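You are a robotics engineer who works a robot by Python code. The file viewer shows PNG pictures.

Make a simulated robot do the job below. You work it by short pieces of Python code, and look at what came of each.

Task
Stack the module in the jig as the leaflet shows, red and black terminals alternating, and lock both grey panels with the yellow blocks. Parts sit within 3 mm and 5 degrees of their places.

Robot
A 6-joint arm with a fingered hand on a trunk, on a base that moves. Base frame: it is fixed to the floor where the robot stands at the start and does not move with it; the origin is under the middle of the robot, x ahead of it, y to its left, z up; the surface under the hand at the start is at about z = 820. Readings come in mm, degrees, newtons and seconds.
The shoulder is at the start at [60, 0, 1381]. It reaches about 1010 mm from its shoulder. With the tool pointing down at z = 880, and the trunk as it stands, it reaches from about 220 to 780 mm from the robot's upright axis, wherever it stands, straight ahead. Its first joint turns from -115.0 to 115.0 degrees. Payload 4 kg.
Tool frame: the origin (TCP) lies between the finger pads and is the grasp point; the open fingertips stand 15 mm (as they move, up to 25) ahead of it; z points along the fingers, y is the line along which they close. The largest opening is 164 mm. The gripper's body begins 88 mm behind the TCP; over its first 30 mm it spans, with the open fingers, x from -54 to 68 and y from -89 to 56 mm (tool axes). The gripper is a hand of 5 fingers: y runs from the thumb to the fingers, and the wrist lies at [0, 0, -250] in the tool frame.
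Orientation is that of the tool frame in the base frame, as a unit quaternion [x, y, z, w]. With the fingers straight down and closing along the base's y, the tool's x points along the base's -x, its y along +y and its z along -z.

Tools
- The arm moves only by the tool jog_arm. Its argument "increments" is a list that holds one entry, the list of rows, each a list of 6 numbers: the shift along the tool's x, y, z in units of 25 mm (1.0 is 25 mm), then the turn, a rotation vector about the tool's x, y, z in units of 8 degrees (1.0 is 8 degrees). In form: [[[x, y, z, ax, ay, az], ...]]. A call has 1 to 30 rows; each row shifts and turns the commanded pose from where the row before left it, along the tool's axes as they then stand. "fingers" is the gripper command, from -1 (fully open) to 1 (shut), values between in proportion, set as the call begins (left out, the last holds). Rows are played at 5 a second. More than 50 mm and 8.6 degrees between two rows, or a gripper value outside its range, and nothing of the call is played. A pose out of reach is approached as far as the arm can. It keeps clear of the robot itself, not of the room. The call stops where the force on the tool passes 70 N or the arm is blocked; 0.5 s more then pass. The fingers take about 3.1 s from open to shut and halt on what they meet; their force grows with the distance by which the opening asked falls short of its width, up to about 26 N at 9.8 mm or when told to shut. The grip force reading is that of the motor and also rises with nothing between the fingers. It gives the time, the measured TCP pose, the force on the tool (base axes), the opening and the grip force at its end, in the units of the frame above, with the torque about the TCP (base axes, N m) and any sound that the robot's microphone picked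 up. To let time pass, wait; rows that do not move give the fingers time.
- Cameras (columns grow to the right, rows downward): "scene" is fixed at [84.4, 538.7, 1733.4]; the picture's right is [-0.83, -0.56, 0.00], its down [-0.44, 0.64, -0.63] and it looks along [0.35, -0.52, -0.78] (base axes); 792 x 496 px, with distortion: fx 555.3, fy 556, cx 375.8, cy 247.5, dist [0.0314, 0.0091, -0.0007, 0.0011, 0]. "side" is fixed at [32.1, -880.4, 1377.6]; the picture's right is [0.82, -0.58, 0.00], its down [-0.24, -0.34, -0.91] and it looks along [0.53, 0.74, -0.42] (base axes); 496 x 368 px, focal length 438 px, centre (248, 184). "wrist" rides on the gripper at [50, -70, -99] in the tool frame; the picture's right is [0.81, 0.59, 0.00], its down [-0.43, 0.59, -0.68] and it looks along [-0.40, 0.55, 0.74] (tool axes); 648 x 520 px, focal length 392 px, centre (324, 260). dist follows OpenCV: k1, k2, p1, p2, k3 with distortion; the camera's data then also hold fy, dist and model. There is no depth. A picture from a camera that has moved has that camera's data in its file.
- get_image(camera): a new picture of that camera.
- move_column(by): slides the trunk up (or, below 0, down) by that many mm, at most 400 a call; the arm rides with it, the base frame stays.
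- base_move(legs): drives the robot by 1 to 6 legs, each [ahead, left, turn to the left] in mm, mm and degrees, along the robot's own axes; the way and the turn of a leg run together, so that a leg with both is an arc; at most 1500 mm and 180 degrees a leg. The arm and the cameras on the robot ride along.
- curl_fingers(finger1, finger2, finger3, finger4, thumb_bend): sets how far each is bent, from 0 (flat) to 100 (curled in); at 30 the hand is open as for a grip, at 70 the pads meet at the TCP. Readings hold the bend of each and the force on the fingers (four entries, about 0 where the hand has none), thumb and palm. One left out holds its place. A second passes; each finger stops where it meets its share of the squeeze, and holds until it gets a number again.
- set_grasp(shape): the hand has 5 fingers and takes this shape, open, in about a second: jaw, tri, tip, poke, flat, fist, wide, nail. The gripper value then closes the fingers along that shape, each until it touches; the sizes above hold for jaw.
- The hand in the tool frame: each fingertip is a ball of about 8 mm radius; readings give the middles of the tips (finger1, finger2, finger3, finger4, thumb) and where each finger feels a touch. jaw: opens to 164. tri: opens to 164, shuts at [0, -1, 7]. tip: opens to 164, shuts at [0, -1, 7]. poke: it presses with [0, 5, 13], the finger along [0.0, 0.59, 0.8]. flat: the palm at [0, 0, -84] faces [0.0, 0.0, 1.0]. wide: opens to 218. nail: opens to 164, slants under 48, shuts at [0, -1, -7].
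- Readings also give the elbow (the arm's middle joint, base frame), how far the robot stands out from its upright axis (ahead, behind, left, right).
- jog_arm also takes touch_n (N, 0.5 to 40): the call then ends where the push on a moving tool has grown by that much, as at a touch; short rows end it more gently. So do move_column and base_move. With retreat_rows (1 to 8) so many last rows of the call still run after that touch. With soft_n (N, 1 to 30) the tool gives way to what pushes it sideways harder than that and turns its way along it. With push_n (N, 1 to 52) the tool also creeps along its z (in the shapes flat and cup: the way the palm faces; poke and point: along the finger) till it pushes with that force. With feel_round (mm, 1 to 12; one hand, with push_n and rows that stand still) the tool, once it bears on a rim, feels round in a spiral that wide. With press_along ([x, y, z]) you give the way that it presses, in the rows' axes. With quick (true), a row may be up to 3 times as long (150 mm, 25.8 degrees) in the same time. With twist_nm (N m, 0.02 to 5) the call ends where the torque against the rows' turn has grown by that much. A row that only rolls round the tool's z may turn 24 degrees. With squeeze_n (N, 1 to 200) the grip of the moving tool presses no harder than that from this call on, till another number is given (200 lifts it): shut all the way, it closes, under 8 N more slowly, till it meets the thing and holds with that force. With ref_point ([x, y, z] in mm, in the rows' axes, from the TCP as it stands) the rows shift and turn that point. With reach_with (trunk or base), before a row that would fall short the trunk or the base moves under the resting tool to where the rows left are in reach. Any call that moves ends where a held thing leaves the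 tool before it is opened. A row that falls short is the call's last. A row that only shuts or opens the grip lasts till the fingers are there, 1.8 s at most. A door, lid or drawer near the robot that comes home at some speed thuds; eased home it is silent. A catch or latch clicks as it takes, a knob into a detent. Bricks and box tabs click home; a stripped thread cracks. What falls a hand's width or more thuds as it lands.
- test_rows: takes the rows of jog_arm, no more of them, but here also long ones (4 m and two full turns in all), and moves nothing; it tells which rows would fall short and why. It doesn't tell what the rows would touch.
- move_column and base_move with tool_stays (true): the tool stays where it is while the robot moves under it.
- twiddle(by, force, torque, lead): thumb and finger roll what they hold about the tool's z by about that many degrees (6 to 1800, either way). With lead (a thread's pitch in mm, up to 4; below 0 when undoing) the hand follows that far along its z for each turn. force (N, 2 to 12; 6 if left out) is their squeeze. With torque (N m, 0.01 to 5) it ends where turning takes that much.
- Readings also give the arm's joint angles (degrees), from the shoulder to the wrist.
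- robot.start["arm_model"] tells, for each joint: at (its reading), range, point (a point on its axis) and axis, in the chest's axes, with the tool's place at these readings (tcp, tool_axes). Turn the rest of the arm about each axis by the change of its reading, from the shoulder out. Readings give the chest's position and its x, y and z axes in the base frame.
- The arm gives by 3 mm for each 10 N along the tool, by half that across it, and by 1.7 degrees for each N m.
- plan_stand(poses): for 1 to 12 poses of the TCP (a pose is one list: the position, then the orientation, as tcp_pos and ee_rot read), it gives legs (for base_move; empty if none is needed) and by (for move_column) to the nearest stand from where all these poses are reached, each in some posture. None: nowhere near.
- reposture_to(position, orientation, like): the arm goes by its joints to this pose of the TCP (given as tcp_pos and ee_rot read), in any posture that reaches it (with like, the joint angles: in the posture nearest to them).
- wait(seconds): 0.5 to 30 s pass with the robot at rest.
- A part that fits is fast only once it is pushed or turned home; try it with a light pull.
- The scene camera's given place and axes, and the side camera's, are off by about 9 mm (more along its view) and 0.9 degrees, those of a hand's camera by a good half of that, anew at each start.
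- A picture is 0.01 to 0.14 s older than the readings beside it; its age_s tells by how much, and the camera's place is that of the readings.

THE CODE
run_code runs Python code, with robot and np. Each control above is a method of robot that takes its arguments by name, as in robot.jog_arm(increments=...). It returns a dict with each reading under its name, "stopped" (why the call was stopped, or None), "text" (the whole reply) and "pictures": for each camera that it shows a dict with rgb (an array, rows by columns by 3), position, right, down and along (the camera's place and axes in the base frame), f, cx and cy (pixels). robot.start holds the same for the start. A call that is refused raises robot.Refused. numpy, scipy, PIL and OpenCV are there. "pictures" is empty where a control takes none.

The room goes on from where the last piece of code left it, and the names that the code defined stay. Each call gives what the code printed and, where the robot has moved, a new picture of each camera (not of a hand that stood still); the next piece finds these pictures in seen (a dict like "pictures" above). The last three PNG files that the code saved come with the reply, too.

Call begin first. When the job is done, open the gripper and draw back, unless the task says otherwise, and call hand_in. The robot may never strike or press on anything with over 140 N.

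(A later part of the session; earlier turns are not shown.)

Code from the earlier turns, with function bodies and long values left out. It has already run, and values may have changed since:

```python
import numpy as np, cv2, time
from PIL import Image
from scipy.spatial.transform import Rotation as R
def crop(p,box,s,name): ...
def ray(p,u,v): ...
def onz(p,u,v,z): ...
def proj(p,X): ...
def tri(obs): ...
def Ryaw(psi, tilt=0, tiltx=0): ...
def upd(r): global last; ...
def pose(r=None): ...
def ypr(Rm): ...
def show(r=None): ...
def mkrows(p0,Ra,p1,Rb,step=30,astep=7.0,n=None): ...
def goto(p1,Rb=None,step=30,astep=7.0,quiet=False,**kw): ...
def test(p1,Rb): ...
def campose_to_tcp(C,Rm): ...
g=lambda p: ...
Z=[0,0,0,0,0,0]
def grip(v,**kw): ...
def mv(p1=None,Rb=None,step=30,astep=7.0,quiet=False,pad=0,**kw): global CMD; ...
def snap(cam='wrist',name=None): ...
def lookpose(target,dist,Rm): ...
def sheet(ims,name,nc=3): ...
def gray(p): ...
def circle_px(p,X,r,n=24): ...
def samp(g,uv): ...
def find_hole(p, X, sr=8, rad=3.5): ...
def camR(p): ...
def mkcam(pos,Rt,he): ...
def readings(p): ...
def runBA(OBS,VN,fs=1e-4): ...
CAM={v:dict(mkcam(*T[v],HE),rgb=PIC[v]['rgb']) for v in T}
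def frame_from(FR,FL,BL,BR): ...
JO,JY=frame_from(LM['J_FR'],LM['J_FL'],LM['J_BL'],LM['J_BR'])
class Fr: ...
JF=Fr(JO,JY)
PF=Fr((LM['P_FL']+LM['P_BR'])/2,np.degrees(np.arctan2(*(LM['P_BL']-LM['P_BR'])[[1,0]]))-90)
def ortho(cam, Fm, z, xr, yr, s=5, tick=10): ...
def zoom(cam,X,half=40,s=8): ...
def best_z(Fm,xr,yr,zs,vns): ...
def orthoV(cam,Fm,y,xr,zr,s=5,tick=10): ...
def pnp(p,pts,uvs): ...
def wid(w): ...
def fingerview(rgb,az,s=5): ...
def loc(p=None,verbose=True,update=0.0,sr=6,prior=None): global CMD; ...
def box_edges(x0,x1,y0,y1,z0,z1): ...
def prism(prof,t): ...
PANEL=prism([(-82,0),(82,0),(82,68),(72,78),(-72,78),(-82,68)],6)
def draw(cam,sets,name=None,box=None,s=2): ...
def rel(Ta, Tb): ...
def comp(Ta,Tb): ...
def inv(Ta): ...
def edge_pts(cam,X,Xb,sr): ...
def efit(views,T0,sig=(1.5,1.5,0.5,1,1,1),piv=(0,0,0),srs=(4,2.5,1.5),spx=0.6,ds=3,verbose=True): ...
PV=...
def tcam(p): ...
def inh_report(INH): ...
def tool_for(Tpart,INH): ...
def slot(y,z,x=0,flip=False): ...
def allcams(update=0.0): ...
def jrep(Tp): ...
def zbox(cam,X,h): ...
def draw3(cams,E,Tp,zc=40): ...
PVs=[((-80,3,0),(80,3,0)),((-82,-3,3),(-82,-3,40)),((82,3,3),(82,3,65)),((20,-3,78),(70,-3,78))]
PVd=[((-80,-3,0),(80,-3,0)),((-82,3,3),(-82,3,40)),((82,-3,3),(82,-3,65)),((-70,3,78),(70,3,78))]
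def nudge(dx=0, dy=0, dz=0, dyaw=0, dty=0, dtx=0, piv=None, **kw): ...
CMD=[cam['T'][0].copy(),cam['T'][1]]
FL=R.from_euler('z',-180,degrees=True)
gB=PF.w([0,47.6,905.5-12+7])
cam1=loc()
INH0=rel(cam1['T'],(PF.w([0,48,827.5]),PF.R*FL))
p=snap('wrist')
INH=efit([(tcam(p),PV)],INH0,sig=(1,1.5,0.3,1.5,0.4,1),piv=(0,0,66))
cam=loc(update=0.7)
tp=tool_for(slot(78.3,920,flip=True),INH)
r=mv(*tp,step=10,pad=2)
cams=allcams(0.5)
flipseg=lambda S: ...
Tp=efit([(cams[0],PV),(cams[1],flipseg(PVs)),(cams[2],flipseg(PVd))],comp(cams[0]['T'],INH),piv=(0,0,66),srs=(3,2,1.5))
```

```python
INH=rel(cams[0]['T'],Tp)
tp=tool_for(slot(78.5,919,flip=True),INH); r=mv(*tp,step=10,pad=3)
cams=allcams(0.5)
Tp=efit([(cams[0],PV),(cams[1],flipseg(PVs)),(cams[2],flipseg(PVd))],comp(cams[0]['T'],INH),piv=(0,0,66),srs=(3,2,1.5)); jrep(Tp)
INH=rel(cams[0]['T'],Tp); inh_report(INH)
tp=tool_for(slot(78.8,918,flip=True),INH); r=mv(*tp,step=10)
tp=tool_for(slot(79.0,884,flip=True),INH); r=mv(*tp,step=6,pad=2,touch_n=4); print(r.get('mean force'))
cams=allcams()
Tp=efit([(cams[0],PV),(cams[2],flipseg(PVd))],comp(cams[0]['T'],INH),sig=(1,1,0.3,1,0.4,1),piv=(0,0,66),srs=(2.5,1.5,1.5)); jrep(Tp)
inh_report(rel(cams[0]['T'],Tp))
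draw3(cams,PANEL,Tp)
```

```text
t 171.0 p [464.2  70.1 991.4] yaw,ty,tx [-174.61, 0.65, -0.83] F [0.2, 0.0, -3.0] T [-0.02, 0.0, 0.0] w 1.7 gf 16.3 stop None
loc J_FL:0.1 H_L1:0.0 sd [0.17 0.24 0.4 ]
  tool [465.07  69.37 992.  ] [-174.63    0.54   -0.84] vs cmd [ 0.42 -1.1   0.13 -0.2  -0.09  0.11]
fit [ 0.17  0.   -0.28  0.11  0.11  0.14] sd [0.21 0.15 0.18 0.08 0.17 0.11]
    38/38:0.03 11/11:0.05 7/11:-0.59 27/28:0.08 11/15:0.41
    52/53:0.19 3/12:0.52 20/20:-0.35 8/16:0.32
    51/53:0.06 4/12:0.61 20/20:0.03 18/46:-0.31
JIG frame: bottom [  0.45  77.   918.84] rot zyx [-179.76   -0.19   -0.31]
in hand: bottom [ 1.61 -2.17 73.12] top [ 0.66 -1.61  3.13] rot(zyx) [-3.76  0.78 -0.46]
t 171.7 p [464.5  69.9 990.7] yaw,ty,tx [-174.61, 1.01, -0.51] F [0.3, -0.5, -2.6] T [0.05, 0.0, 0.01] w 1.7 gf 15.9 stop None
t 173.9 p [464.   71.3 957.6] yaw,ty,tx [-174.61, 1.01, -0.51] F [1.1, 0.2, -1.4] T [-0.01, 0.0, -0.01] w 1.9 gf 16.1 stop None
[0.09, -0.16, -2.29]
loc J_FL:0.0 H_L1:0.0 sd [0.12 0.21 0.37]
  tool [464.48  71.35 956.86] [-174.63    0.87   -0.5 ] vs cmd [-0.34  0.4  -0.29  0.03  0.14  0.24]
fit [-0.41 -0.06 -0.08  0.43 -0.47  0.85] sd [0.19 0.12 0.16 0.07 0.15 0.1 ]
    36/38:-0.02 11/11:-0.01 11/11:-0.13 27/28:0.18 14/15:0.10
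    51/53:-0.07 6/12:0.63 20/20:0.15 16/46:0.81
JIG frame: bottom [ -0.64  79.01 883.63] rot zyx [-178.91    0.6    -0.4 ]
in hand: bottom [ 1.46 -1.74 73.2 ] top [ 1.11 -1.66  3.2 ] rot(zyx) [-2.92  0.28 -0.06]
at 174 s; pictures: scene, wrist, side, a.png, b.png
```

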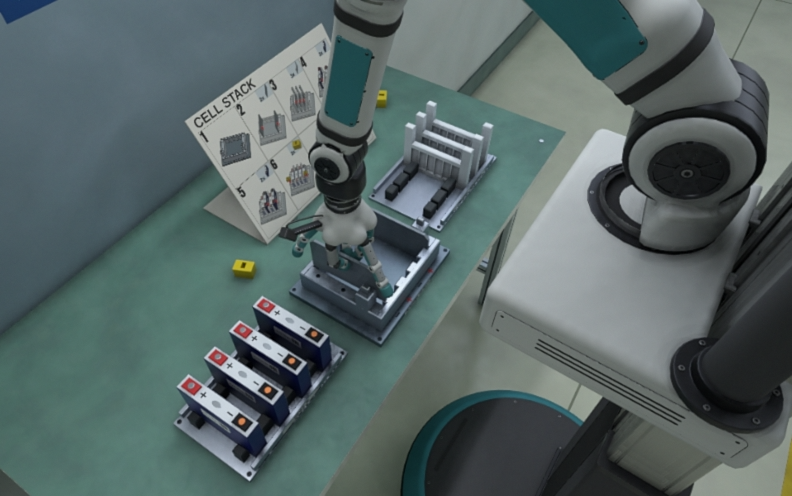

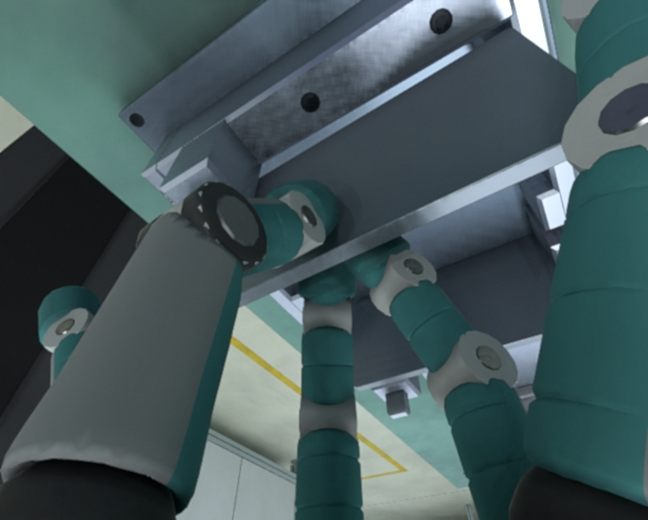

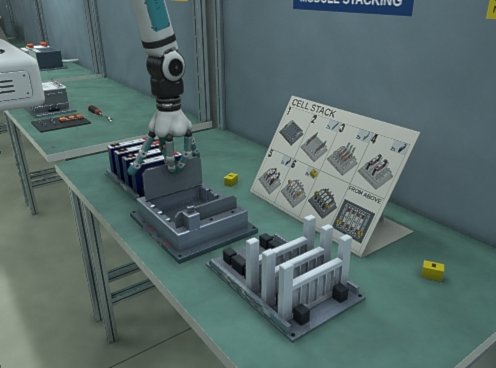

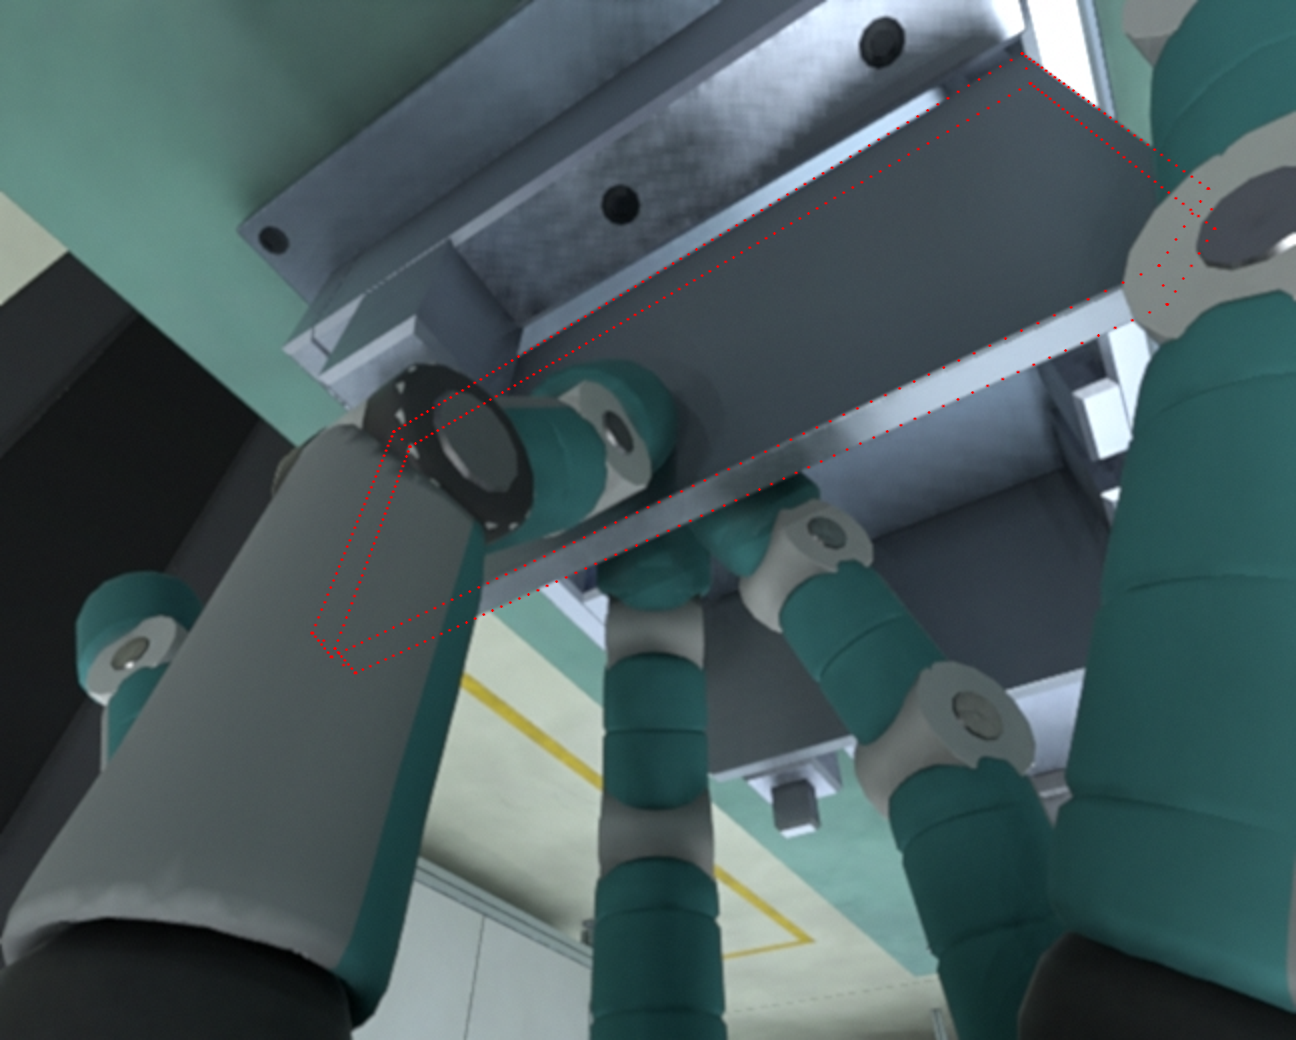

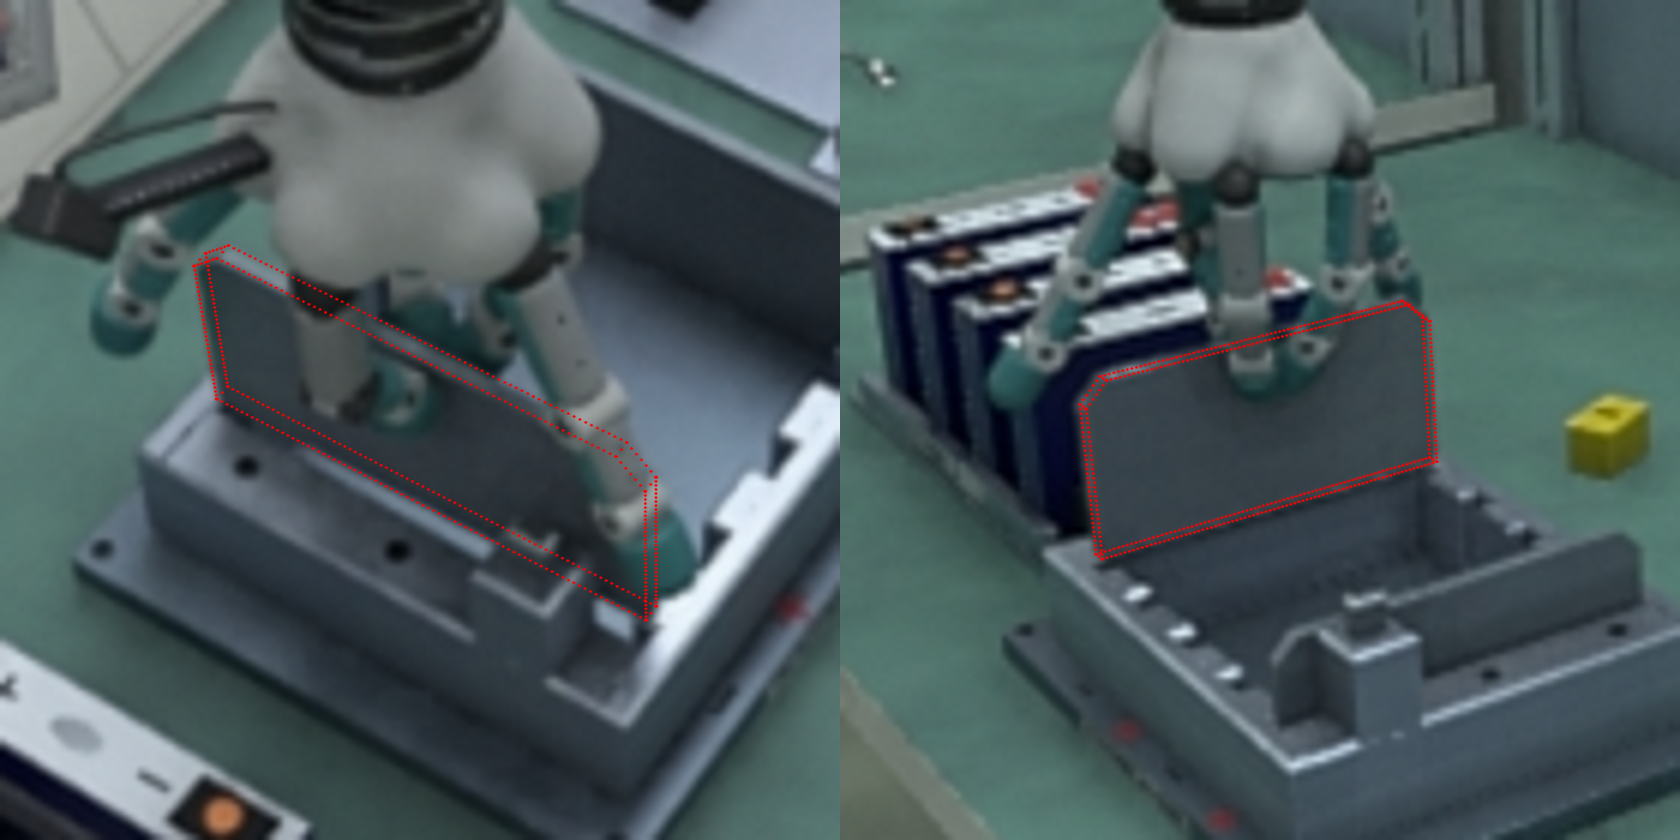

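```python
r=nudge(0.4,0.3,-2,dyaw=-0.7,dty=-0.3,piv=Tp[0],pad=1)
r=nudge(dz=-14,step=2,pad=2,touch_n=4); print(r.get('mean force'))
if not r['stopped']:
    r=nudge(dz=-27,step=3,pad=2,touch_n=5); print(r.get('mean force'))
if not r['stopped']:
    r=nudge(dz=-12,step=1.5,pad=2,touch_n=5)
cam=loc()
```

```text
t 174.8 p [464.7  71.  955. ] yaw,ty,tx [-175.41, 0.54, -0.82] F [-0.5, -0.4, -1.9] T [-0.01, 0.0, 0.03] w 1.3 gf 16.1 stop None
t 176.9 p [466.2  71.7 944.2] yaw,ty,tx [-175.53, 0.43, -0.71] F [0.8, 0.1, -1.2] T [0.03, 0.03, 0.03] w 1.7 gf 16.2 stop stopped in row 8: the force on the tool changed by as much as was asked; the commanded pose now lies on the row's line, as far along as the tool got
None
loc J_FL:0.0 H_L1:0.0 sd [0.12 0.19 0.37]
  tool [466.71  71.18 944.53] [-175.47    0.48   -0.69] vs cmd [ 0.51 -0.52  0.33  0.01  0.05  0.05]
at 177 s; pictures: scene, wrist, side
```

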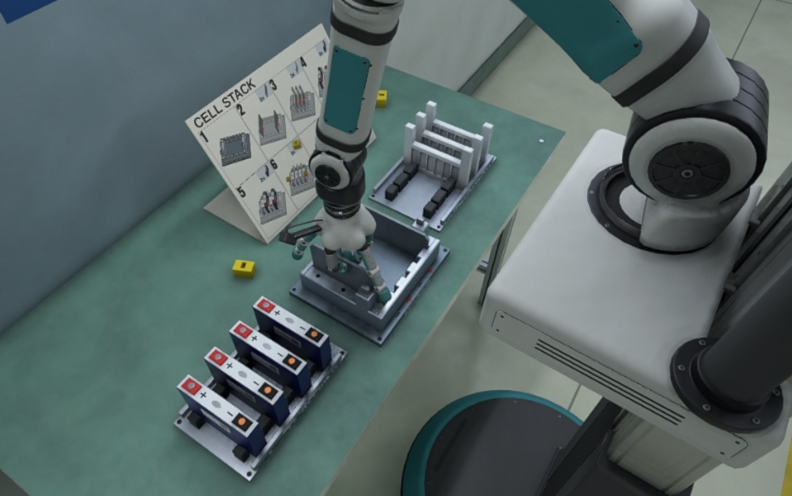

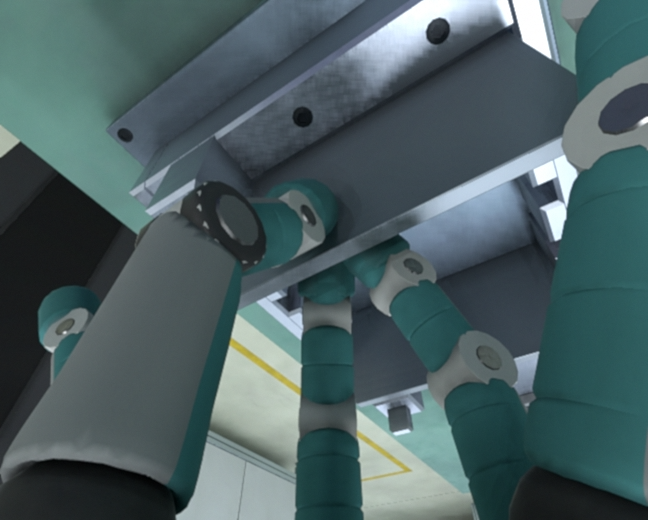

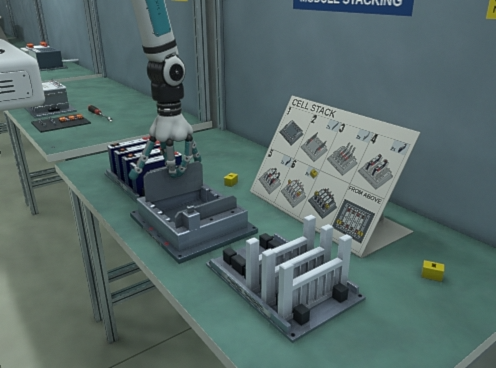

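```python
INH=rel(cams[0]['T'],Tp)
cams=allcams()
PV2=[((-82,-3,12),(-82,-3,45)),((-60,-3,78),(-20,-3,78)),((-60,3,78),(30,3,78)),((-10,-3,78),(35,-3,78))]
Tp=efit([(cams[0],PV2),(cams[2],flipseg([((-70,-3,0),(70,-3,0)),((-82,3,10),(-82,3,65)),((82,-3,10),(82,-3,65)),((-70,3,78),(70,3,78))]))],comp(cams[0]['T'],INH),sig=(1,1,1,1,2,1),piv=(0,0,66),srs=(6,4,2.5,1.5,1.5)); jrep(Tp)
inh_report(rel(cams[0]['T'],Tp))
for e in(-82,82): print(JF.l(comp(Tp,(np.array([e,0,0.]),R.identity()))[0]))
draw3(cams,PANEL,Tp)
```

```text
loc J_FL:0.0 H_L1:0.0 sd [0.12 0.19 0.37]
  tool [466.7   71.17 944.53] [-175.47    0.48   -0.69] vs cmd [ 0.5  -0.53  0.33  0.01  0.05  0.05]
fit [ 0.4  -1.01  0.91 -0.26 -2.12 -0.18] sd [0.24 0.13 0.21 0.37 0.2  0.17]
    10/11:-0.03 12/13:0.04 26/30:-0.05 12/15:0.04
    45/46:0.07 17/18:0.38 18/18:-0.32 17/46:0.05
JIG frame: bottom [ -0.73  79.81 872.26] rot zyx [-179.93    2.33   -0.36]
in hand: bottom [-1.31 -3.19 72.25] top [ 0.91 -2.67  2.29] rot(zyx) [-3.1  -1.82 -0.43]
[ 81.2   79.88 868.92]
[-82.67  79.73 875.6 ]
at 177 s; pictures: a.png, b.png
```

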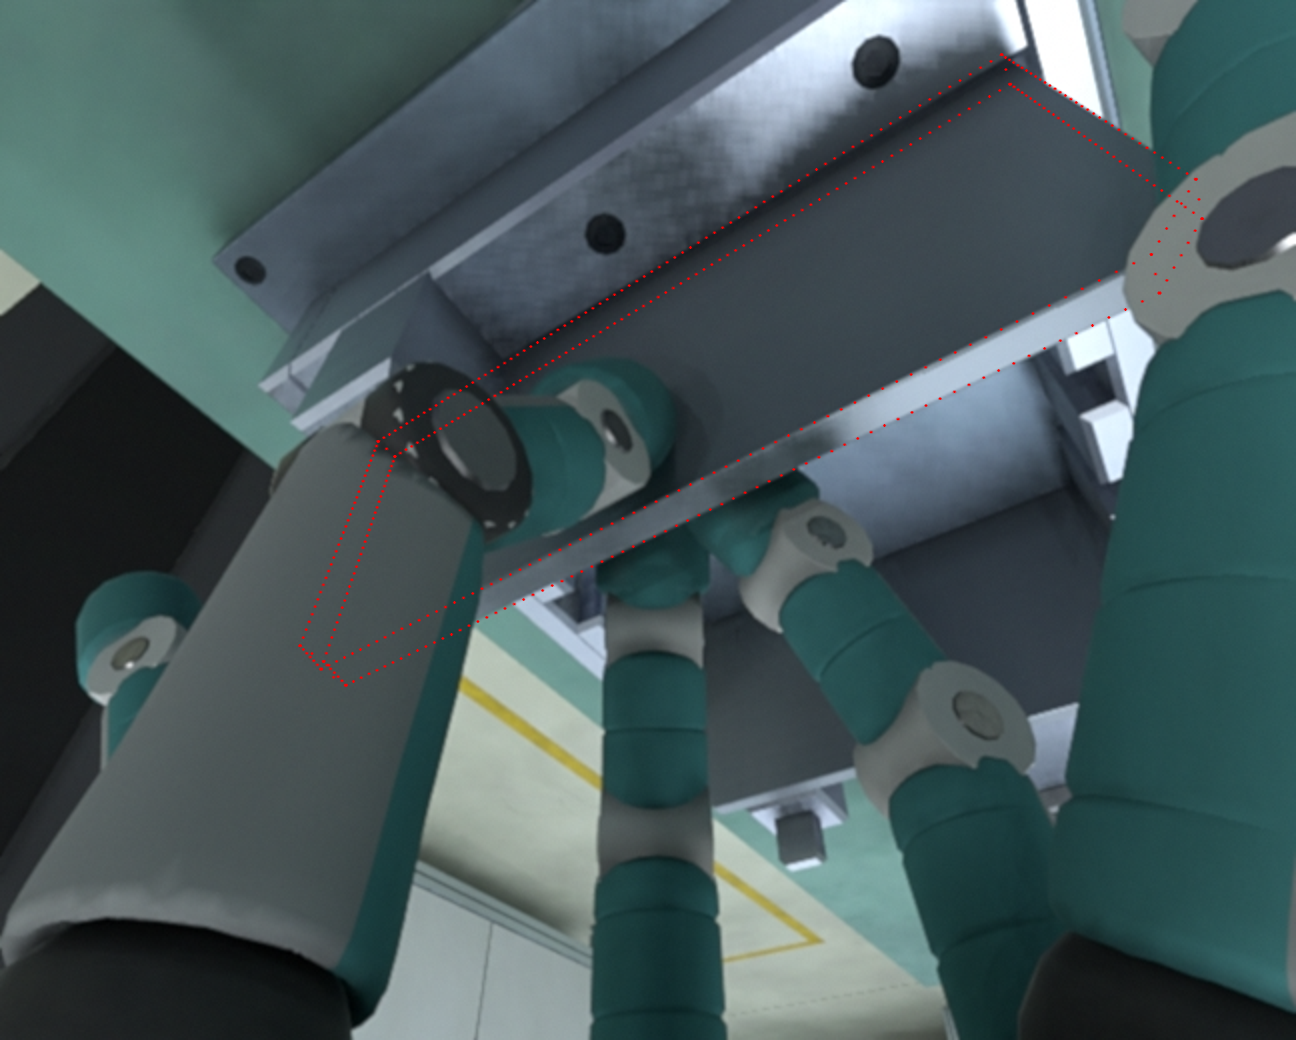

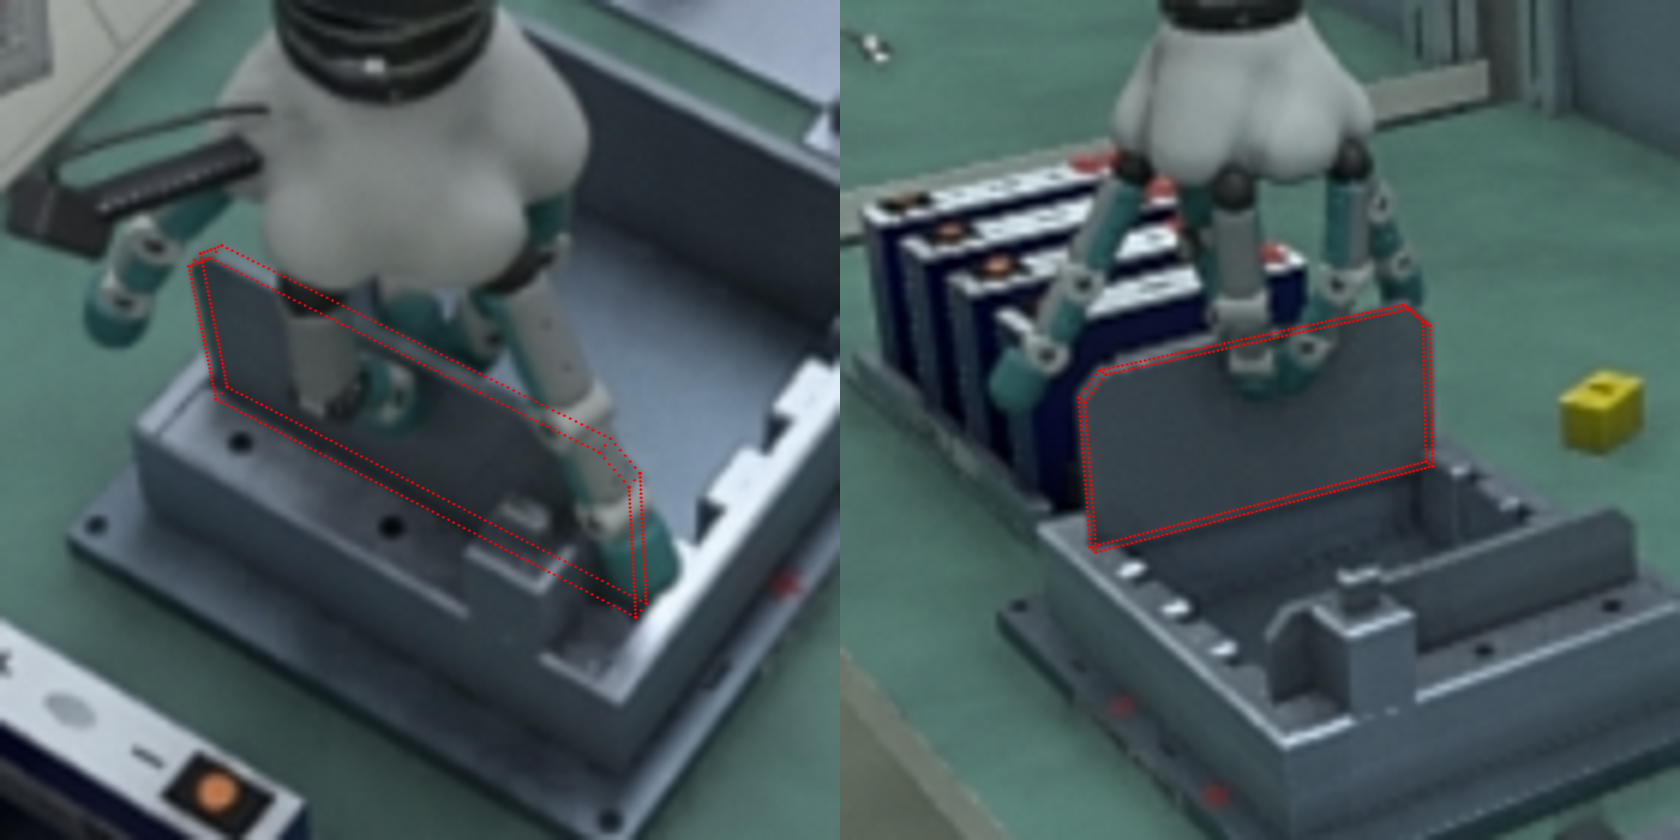

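```python
CMD=[cams[0]['T'][0].copy(),cams[0]['T'][1]]
INH=rel(cams[0]['T'],Tp)
r=nudge(0.9,0,1.0,pad=1)
r=nudge(0,0,-0.5,dty=-2.2,piv=Tp[0]+[0.9,0,1],astep=0.5,pad=2); print(r.get('mean force'))
cams=allcams()
PVd2=flipseg([((-70,-3,0),(70,-3,0)),((-82,3,10),(-82,3,65)),((82,-3,10),(82,-3,65)),((-70,3,78),(70,3,78))])
Tp=efit([(cams[0],PV2),(cams[2],PVd2)],comp(cams[0]['T'],INH),sig=(1,1,1,1,2,1),piv=(0,0,66),srs=(6,4,2.5,1.5,1.5)); jrep(Tp)
for e in(-82,82): print(JF.l(comp(Tp,(np.array([e,0,0.]),R.identity()))[0]))
```

```text
t 177.8 p [466.5  71.4 944.6] yaw,ty,tx [-175.41, 0.54, -0.82] F [-1.1, -0.3, -2.4] T [0.04, 0.02, 0.04] w 1.8 gf 15.9 stop None
t 179.7 p [463.1  71.3 944.7] yaw,ty,tx [-175.43, -1.87, -0.84] F [-0.6, -0.4, -2.8] T [-0.01, 0.0, 0.02] w 1.7 gf 15.8 stop None
[0.12, 0.63, -1.9]
loc J_FL:0.0 H_L1:0.0 sd [0.11 0.19 0.36]
  tool [464.67  70.98 944.53] [-175.46   -1.92   -0.81] vs cmd [-0.16 -0.15 -0.52 -0.17 -0.19  0.04]
fit [-0.08  0.18 -0.22 -0.25  0.53 -0.13] sd [0.22 0.14 0.22 0.39 0.21 0.16]
    10/11:0.03 13/13:-0.00 25/30:0.01 13/15:0.05
    45/46:-0.02 16/18:0.45 18/18:-0.05 24/46:0.13
JIG frame: bottom [  0.93  79.54 872.02] rot zyx [179.96  -0.58  -0.29]
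[ 82.93  79.49 872.85]
[-81.07  79.59 871.18]
at 180 s; pictures: scene, wrist, side
```

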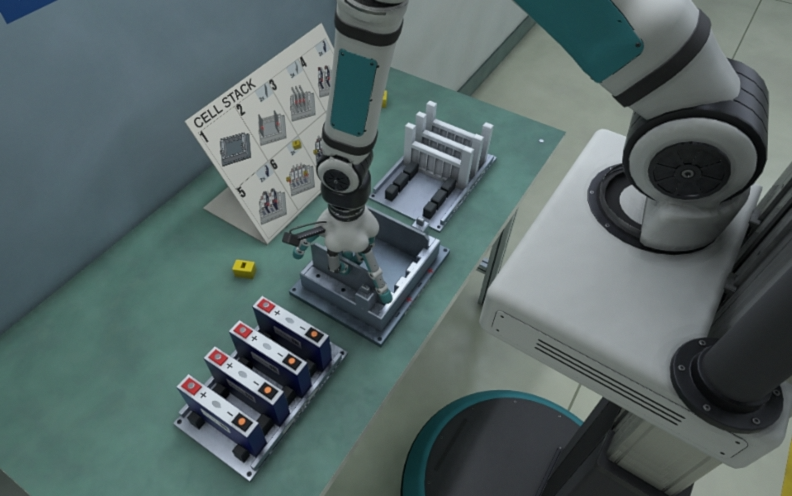

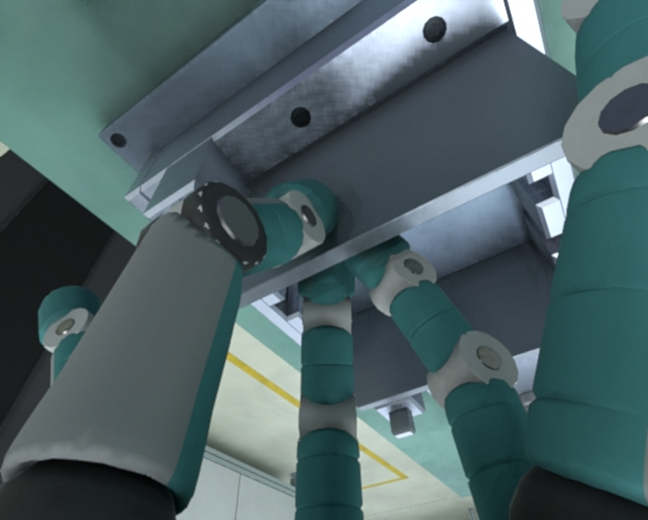

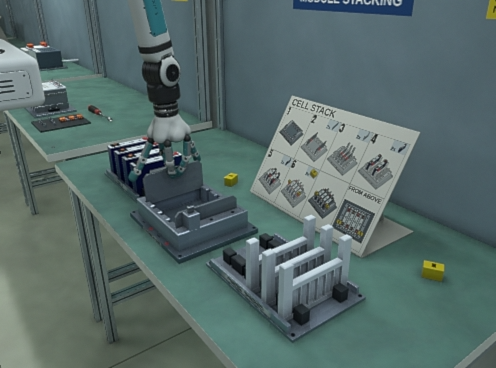

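```python
r=nudge(-0.3,0,-4,dty=0.4,piv=Tp[0],step=2,touch_n=5)
r=nudge(dz=-28,step=3,pad=2,touch_n=5); print(r.get('mean force'))
if not r['stopped']:
    r=nudge(dz=-11,step=1.5,pad=2,touch_n=5)
cam=loc()
```

```text
t 180.6 p [464.1  70.  941.3] yaw,ty,tx [-175.54, -1.51, -0.51] F [-0.2, 0.7, -2.4] T [0.01, 0.02, -0.01] w 1.7 gf 15.7 stop None
t 183.5 p [464.   70.5 912.8] yaw,ty,tx [-175.54, -1.51, -0.51] F [-0.8, -0.6, -1.7] T [0.02, 0.02, -0.03] w 1.0 gf 15.6 stop None
[-0.26, 0.28, -2.14]
t 185.5 p [464.8  71.8 906.4] yaw,ty,tx [-175.54, -1.51, -0.51] F [-0.5, -0.3, 1.2] T [0.0, 0.0, -0.01] w 1.6 gf 16.1 stop stopped in row 7: the force on the tool changed by as much as was asked; the commanded pose now lies on the row's line, as far along as the tool got
loc J_FL:0.0 H_L1:0.0 sd [0.11 0.17 0.33]
  tool [465.03  71.45 906.73] [-175.49   -1.55   -0.49] vs cmd [ 0.23 -0.35  0.33  0.02 -0.04  0.05]
at 185 s; pictures: scene, wrist, side
```

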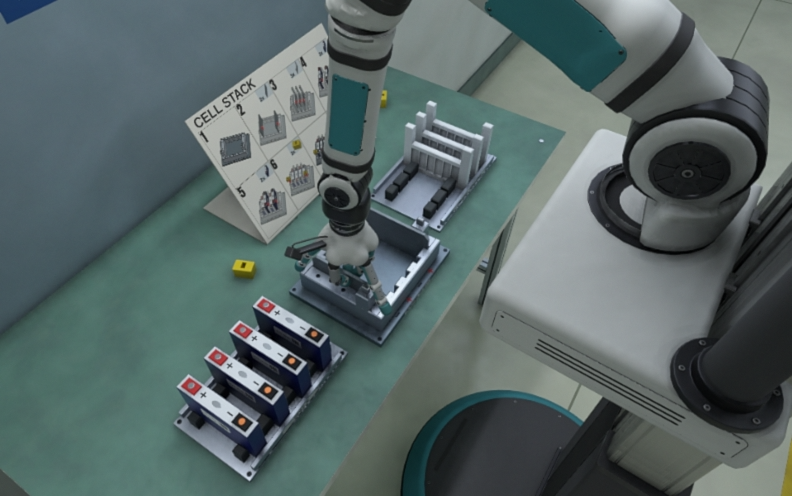

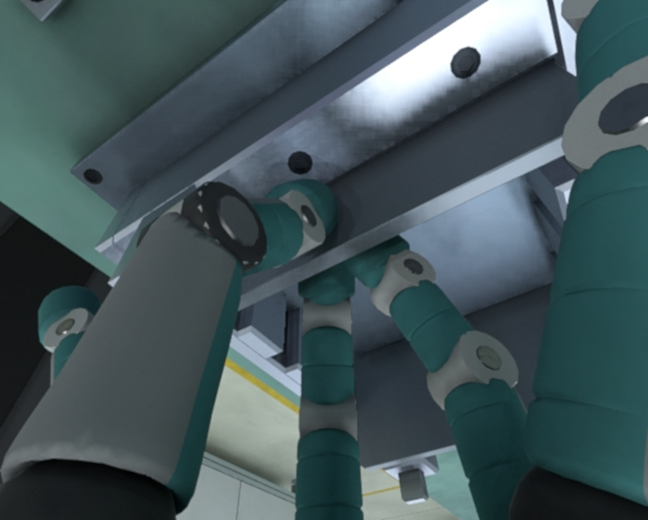

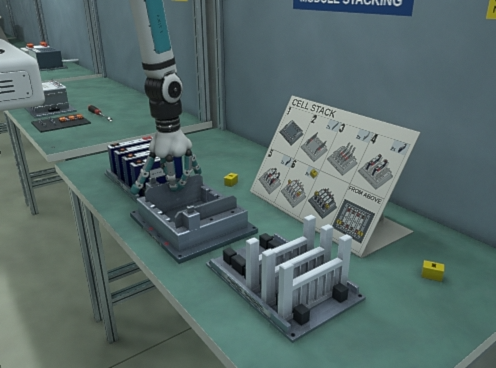

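```python
CMD=[cam['T'][0].copy(),cam['T'][1]]
r=grip(wid(22)); r=upd(robot.jog_arm(increments=[[Z]*2]))
r=nudge(dz=30,step=8)
r=mv(JF.w([0,70,1030]),Ryaw(JY-180),pad=1)
cam=loc(update=0.7)
draw(cam,[(PANEL,slot(-79.6,833.6),(255,0,0)),(PANEL,slot(79.6,833.6),(255,0,0))],'a.png')
r=mv(JF.w([20,-100,1050]),Ryaw(-90))
r=grip(wid(31))
gS=PF.w([0,-96+1.6,899.5-5+7])
r=mv(gS+[0,0,140],Ryaw(PF.yaw),pad=1)
cam=loc(update=0.7)
Image.fromarray(np.vstack([orthoV(CAM['w8'],PF,7,(-100,100),(820,960),5),orthoV(CAM['w4'],PF,-103,(-100,100),(820,960),5)])).save('b.png')
```

```text
t 189.1 p [465.7  72.1 938.1] yaw,ty,tx [-175.54, -1.51, -0.51] F [0.4, -0.5, 0.7] T [0.03, 0.02, 0.01] w 21.9 gf 0.1 stop None
t 190.5 p [ 463.9   64.6 1029.6] yaw,ty,tx [-178.51, -0.12, -0.34] F [-0.1, 0.5, -0.5] T [0.01, -0.01, 0.01] w 21.9 gf 0.0 stop None
loc J_FL:0.1 H_L1:0.0 P_BL:0.0 sd [0.22 0.17 0.22]
  tool [ 464.24   63.44 1030.12] [-178.68   -0.17   -0.34] vs cmd [-1.27 -0.15  0.12 -0.34 -0.17 -0.04]
t 193.6 p [ 490.  -107.8 1048. ] yaw,ty,tx [-90.0, 0.16, -0.16] F [0.3, 0.4, -0.3] T [-0.01, 0.01, -0.01] w 21.9 gf 0.1 stop None
t 198.4 p [ 507.2 -415.1 1039.3] yaw,ty,tx [1.6, 0.35, 0.34] F [-0.5, 0.0, 0.6] T [0.01, 0.0, -0.02] w 31.1 gf 0.0 stop None
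loc H_R1:0.1 P_BR:0.1 sd [0.38 0.29 0.36]
  tool [ 507.33 -414.94 1039.89] [1.24 0.35 0.24] vs cmd [ 0.56 -0.4  -1.61  0.24  0.35 -0.11]
at 198 s; pictures: scene, wrist, side, a.png, b.png
```

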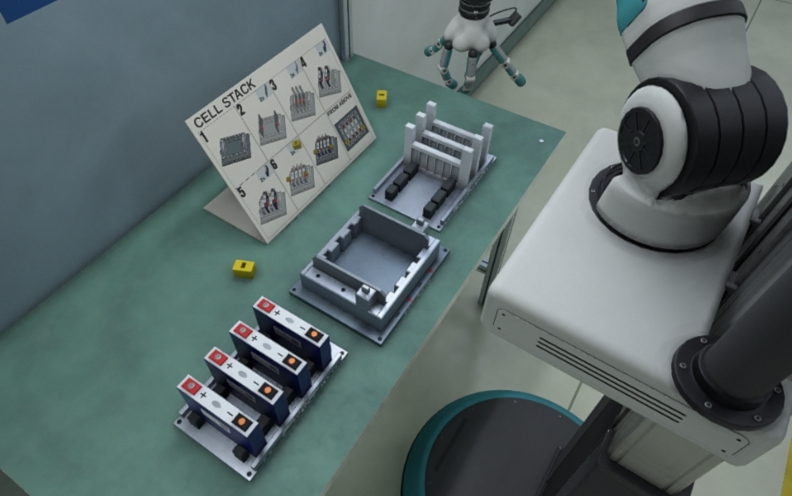

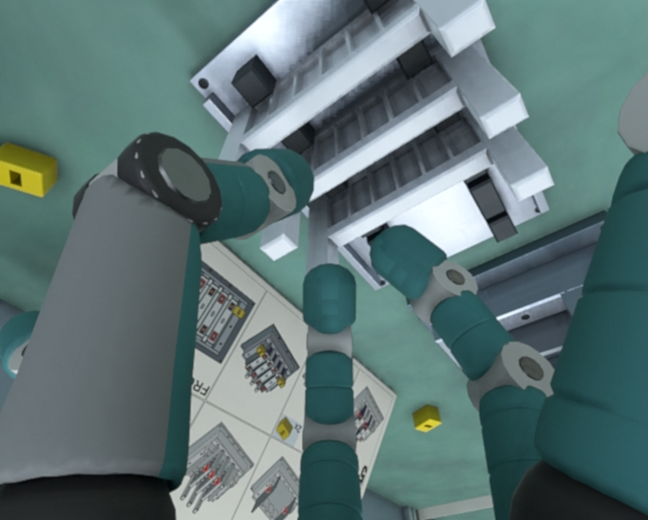

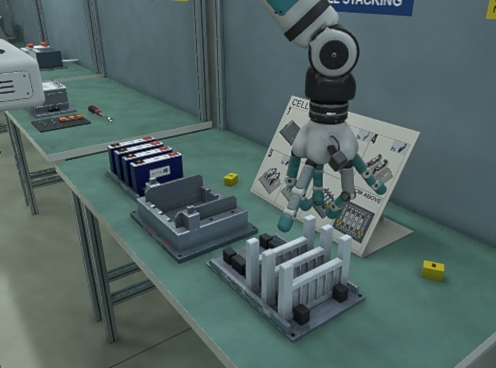

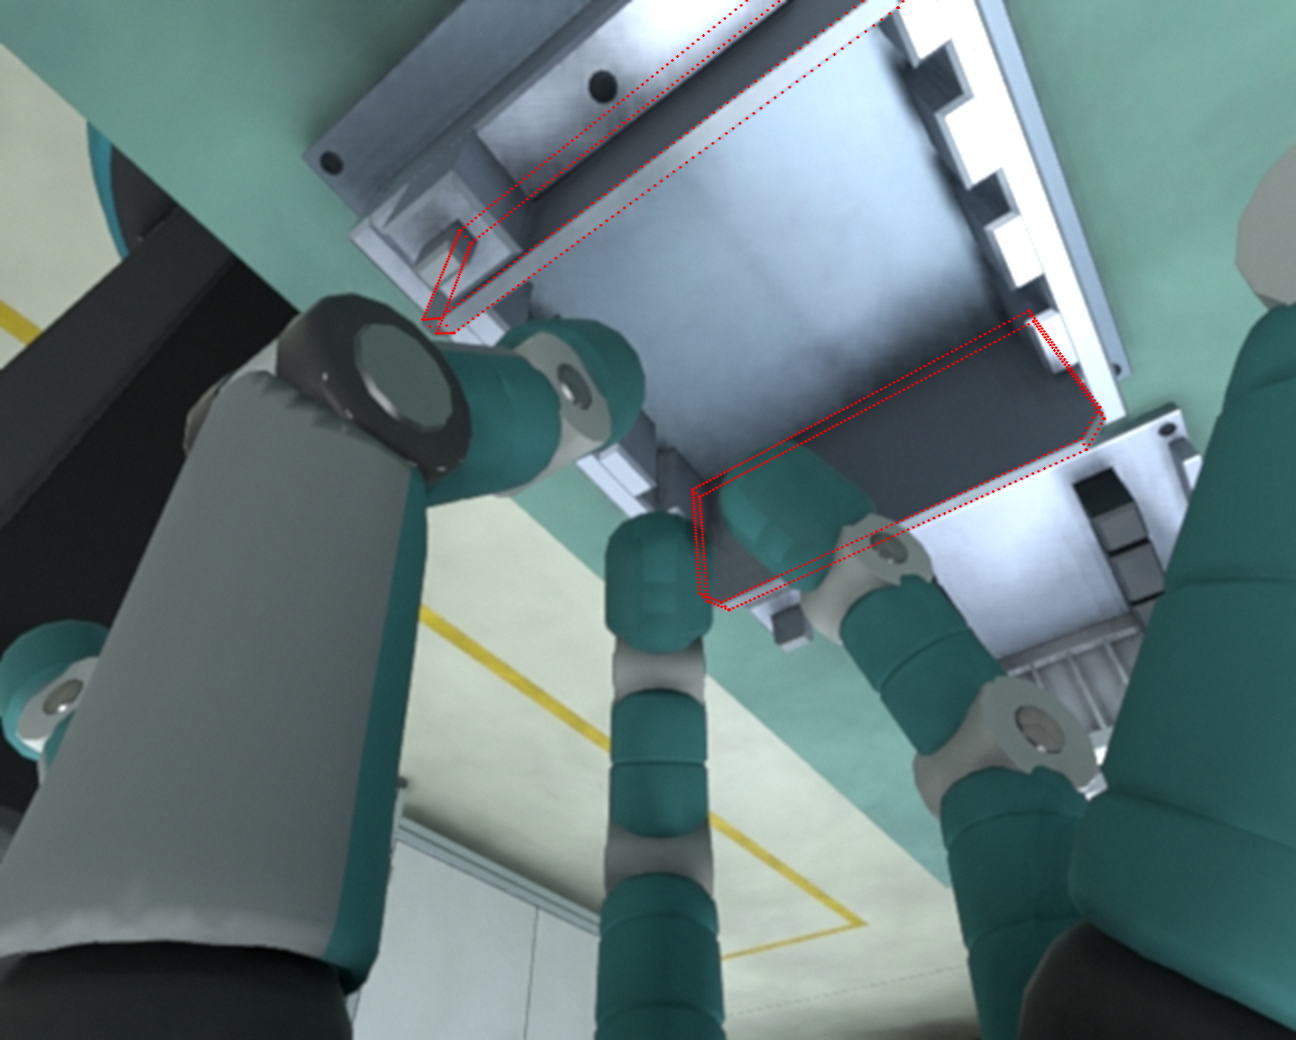

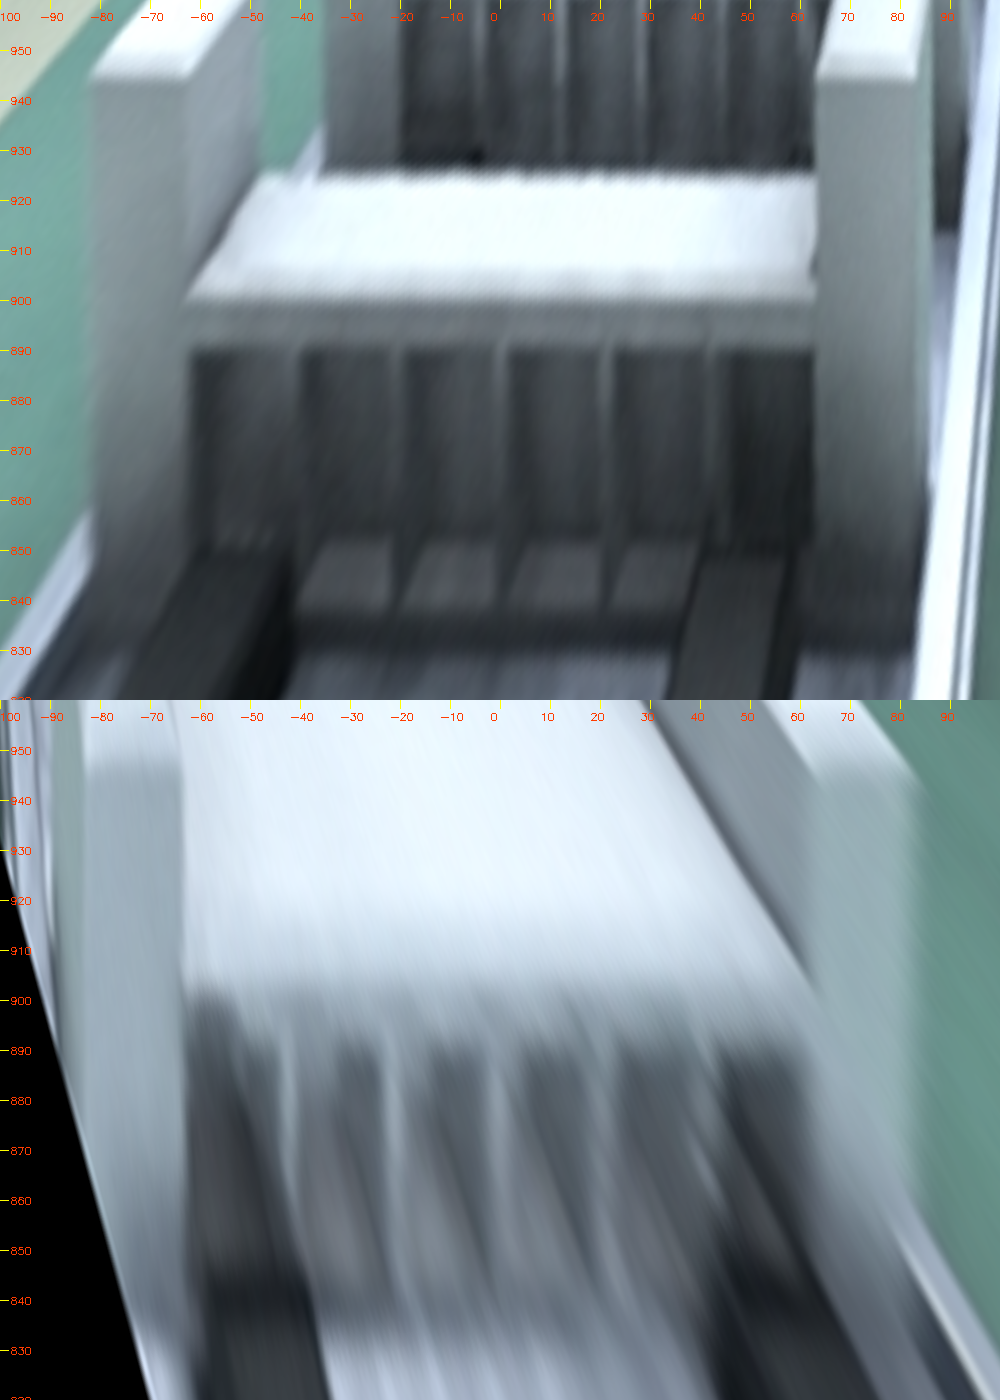

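```python
SPACER=prism([(-82.3,0),(82.3,0),(82.3,118),(62.5,118),(62.5,74),(-62.5,74),(-62.5,118),(-82.3,118)],14)
gS=PF.w([0,-96+1.6,902.5])
r=mv(gS+[0,0,60],Ryaw(PF.yaw),pad=1)
cam=loc(update=0.5)
r=mv(gS+[0,0,24],Ryaw(PF.yaw),step=10,pad=1,touch_n=5)
cam=loc(update=0.4)
draw(cam,[(SPACER,(PF.w([0,-96,827.5]),PF.R),(255,0,0))],'a.png');
```

```text
t 199.7 p [ 507.  -412.7  961.7] yaw,ty,tx [1.49, 0.0, -0.0] F [-0.2, -0.4, -0.3] T [0.0, -0.01, 0.01] w 31.1 gf 0.0 stop None
loc J_BR:0.0 P_BR:0.0 sd [0.33 0.19 0.39]
  tool [ 506.54 -413.63  962.07] [1.43 0.08 0.04] vs cmd [-0.23  0.91 -0.43  0.04  0.08  0.09]
t 201.6 p [ 508.  -415.6  925.1] yaw,ty,tx [1.49, 0.11, -0.0] F [-0.7, -0.3, -0.1] T [0.0, 0.02, -0.02] w 31.1 gf 0.0 stop None
loc J_BR:0.0 sd [0.44 0.54 0.46]
  tool [ 507.33 -414.75  926.08] [1.52 0.11 0.1 ] vs cmd [ 0.56 -0.21 -0.42  0.1   0.11  0.18]
at 202 s; pictures: scene, wrist, side, a.png
```

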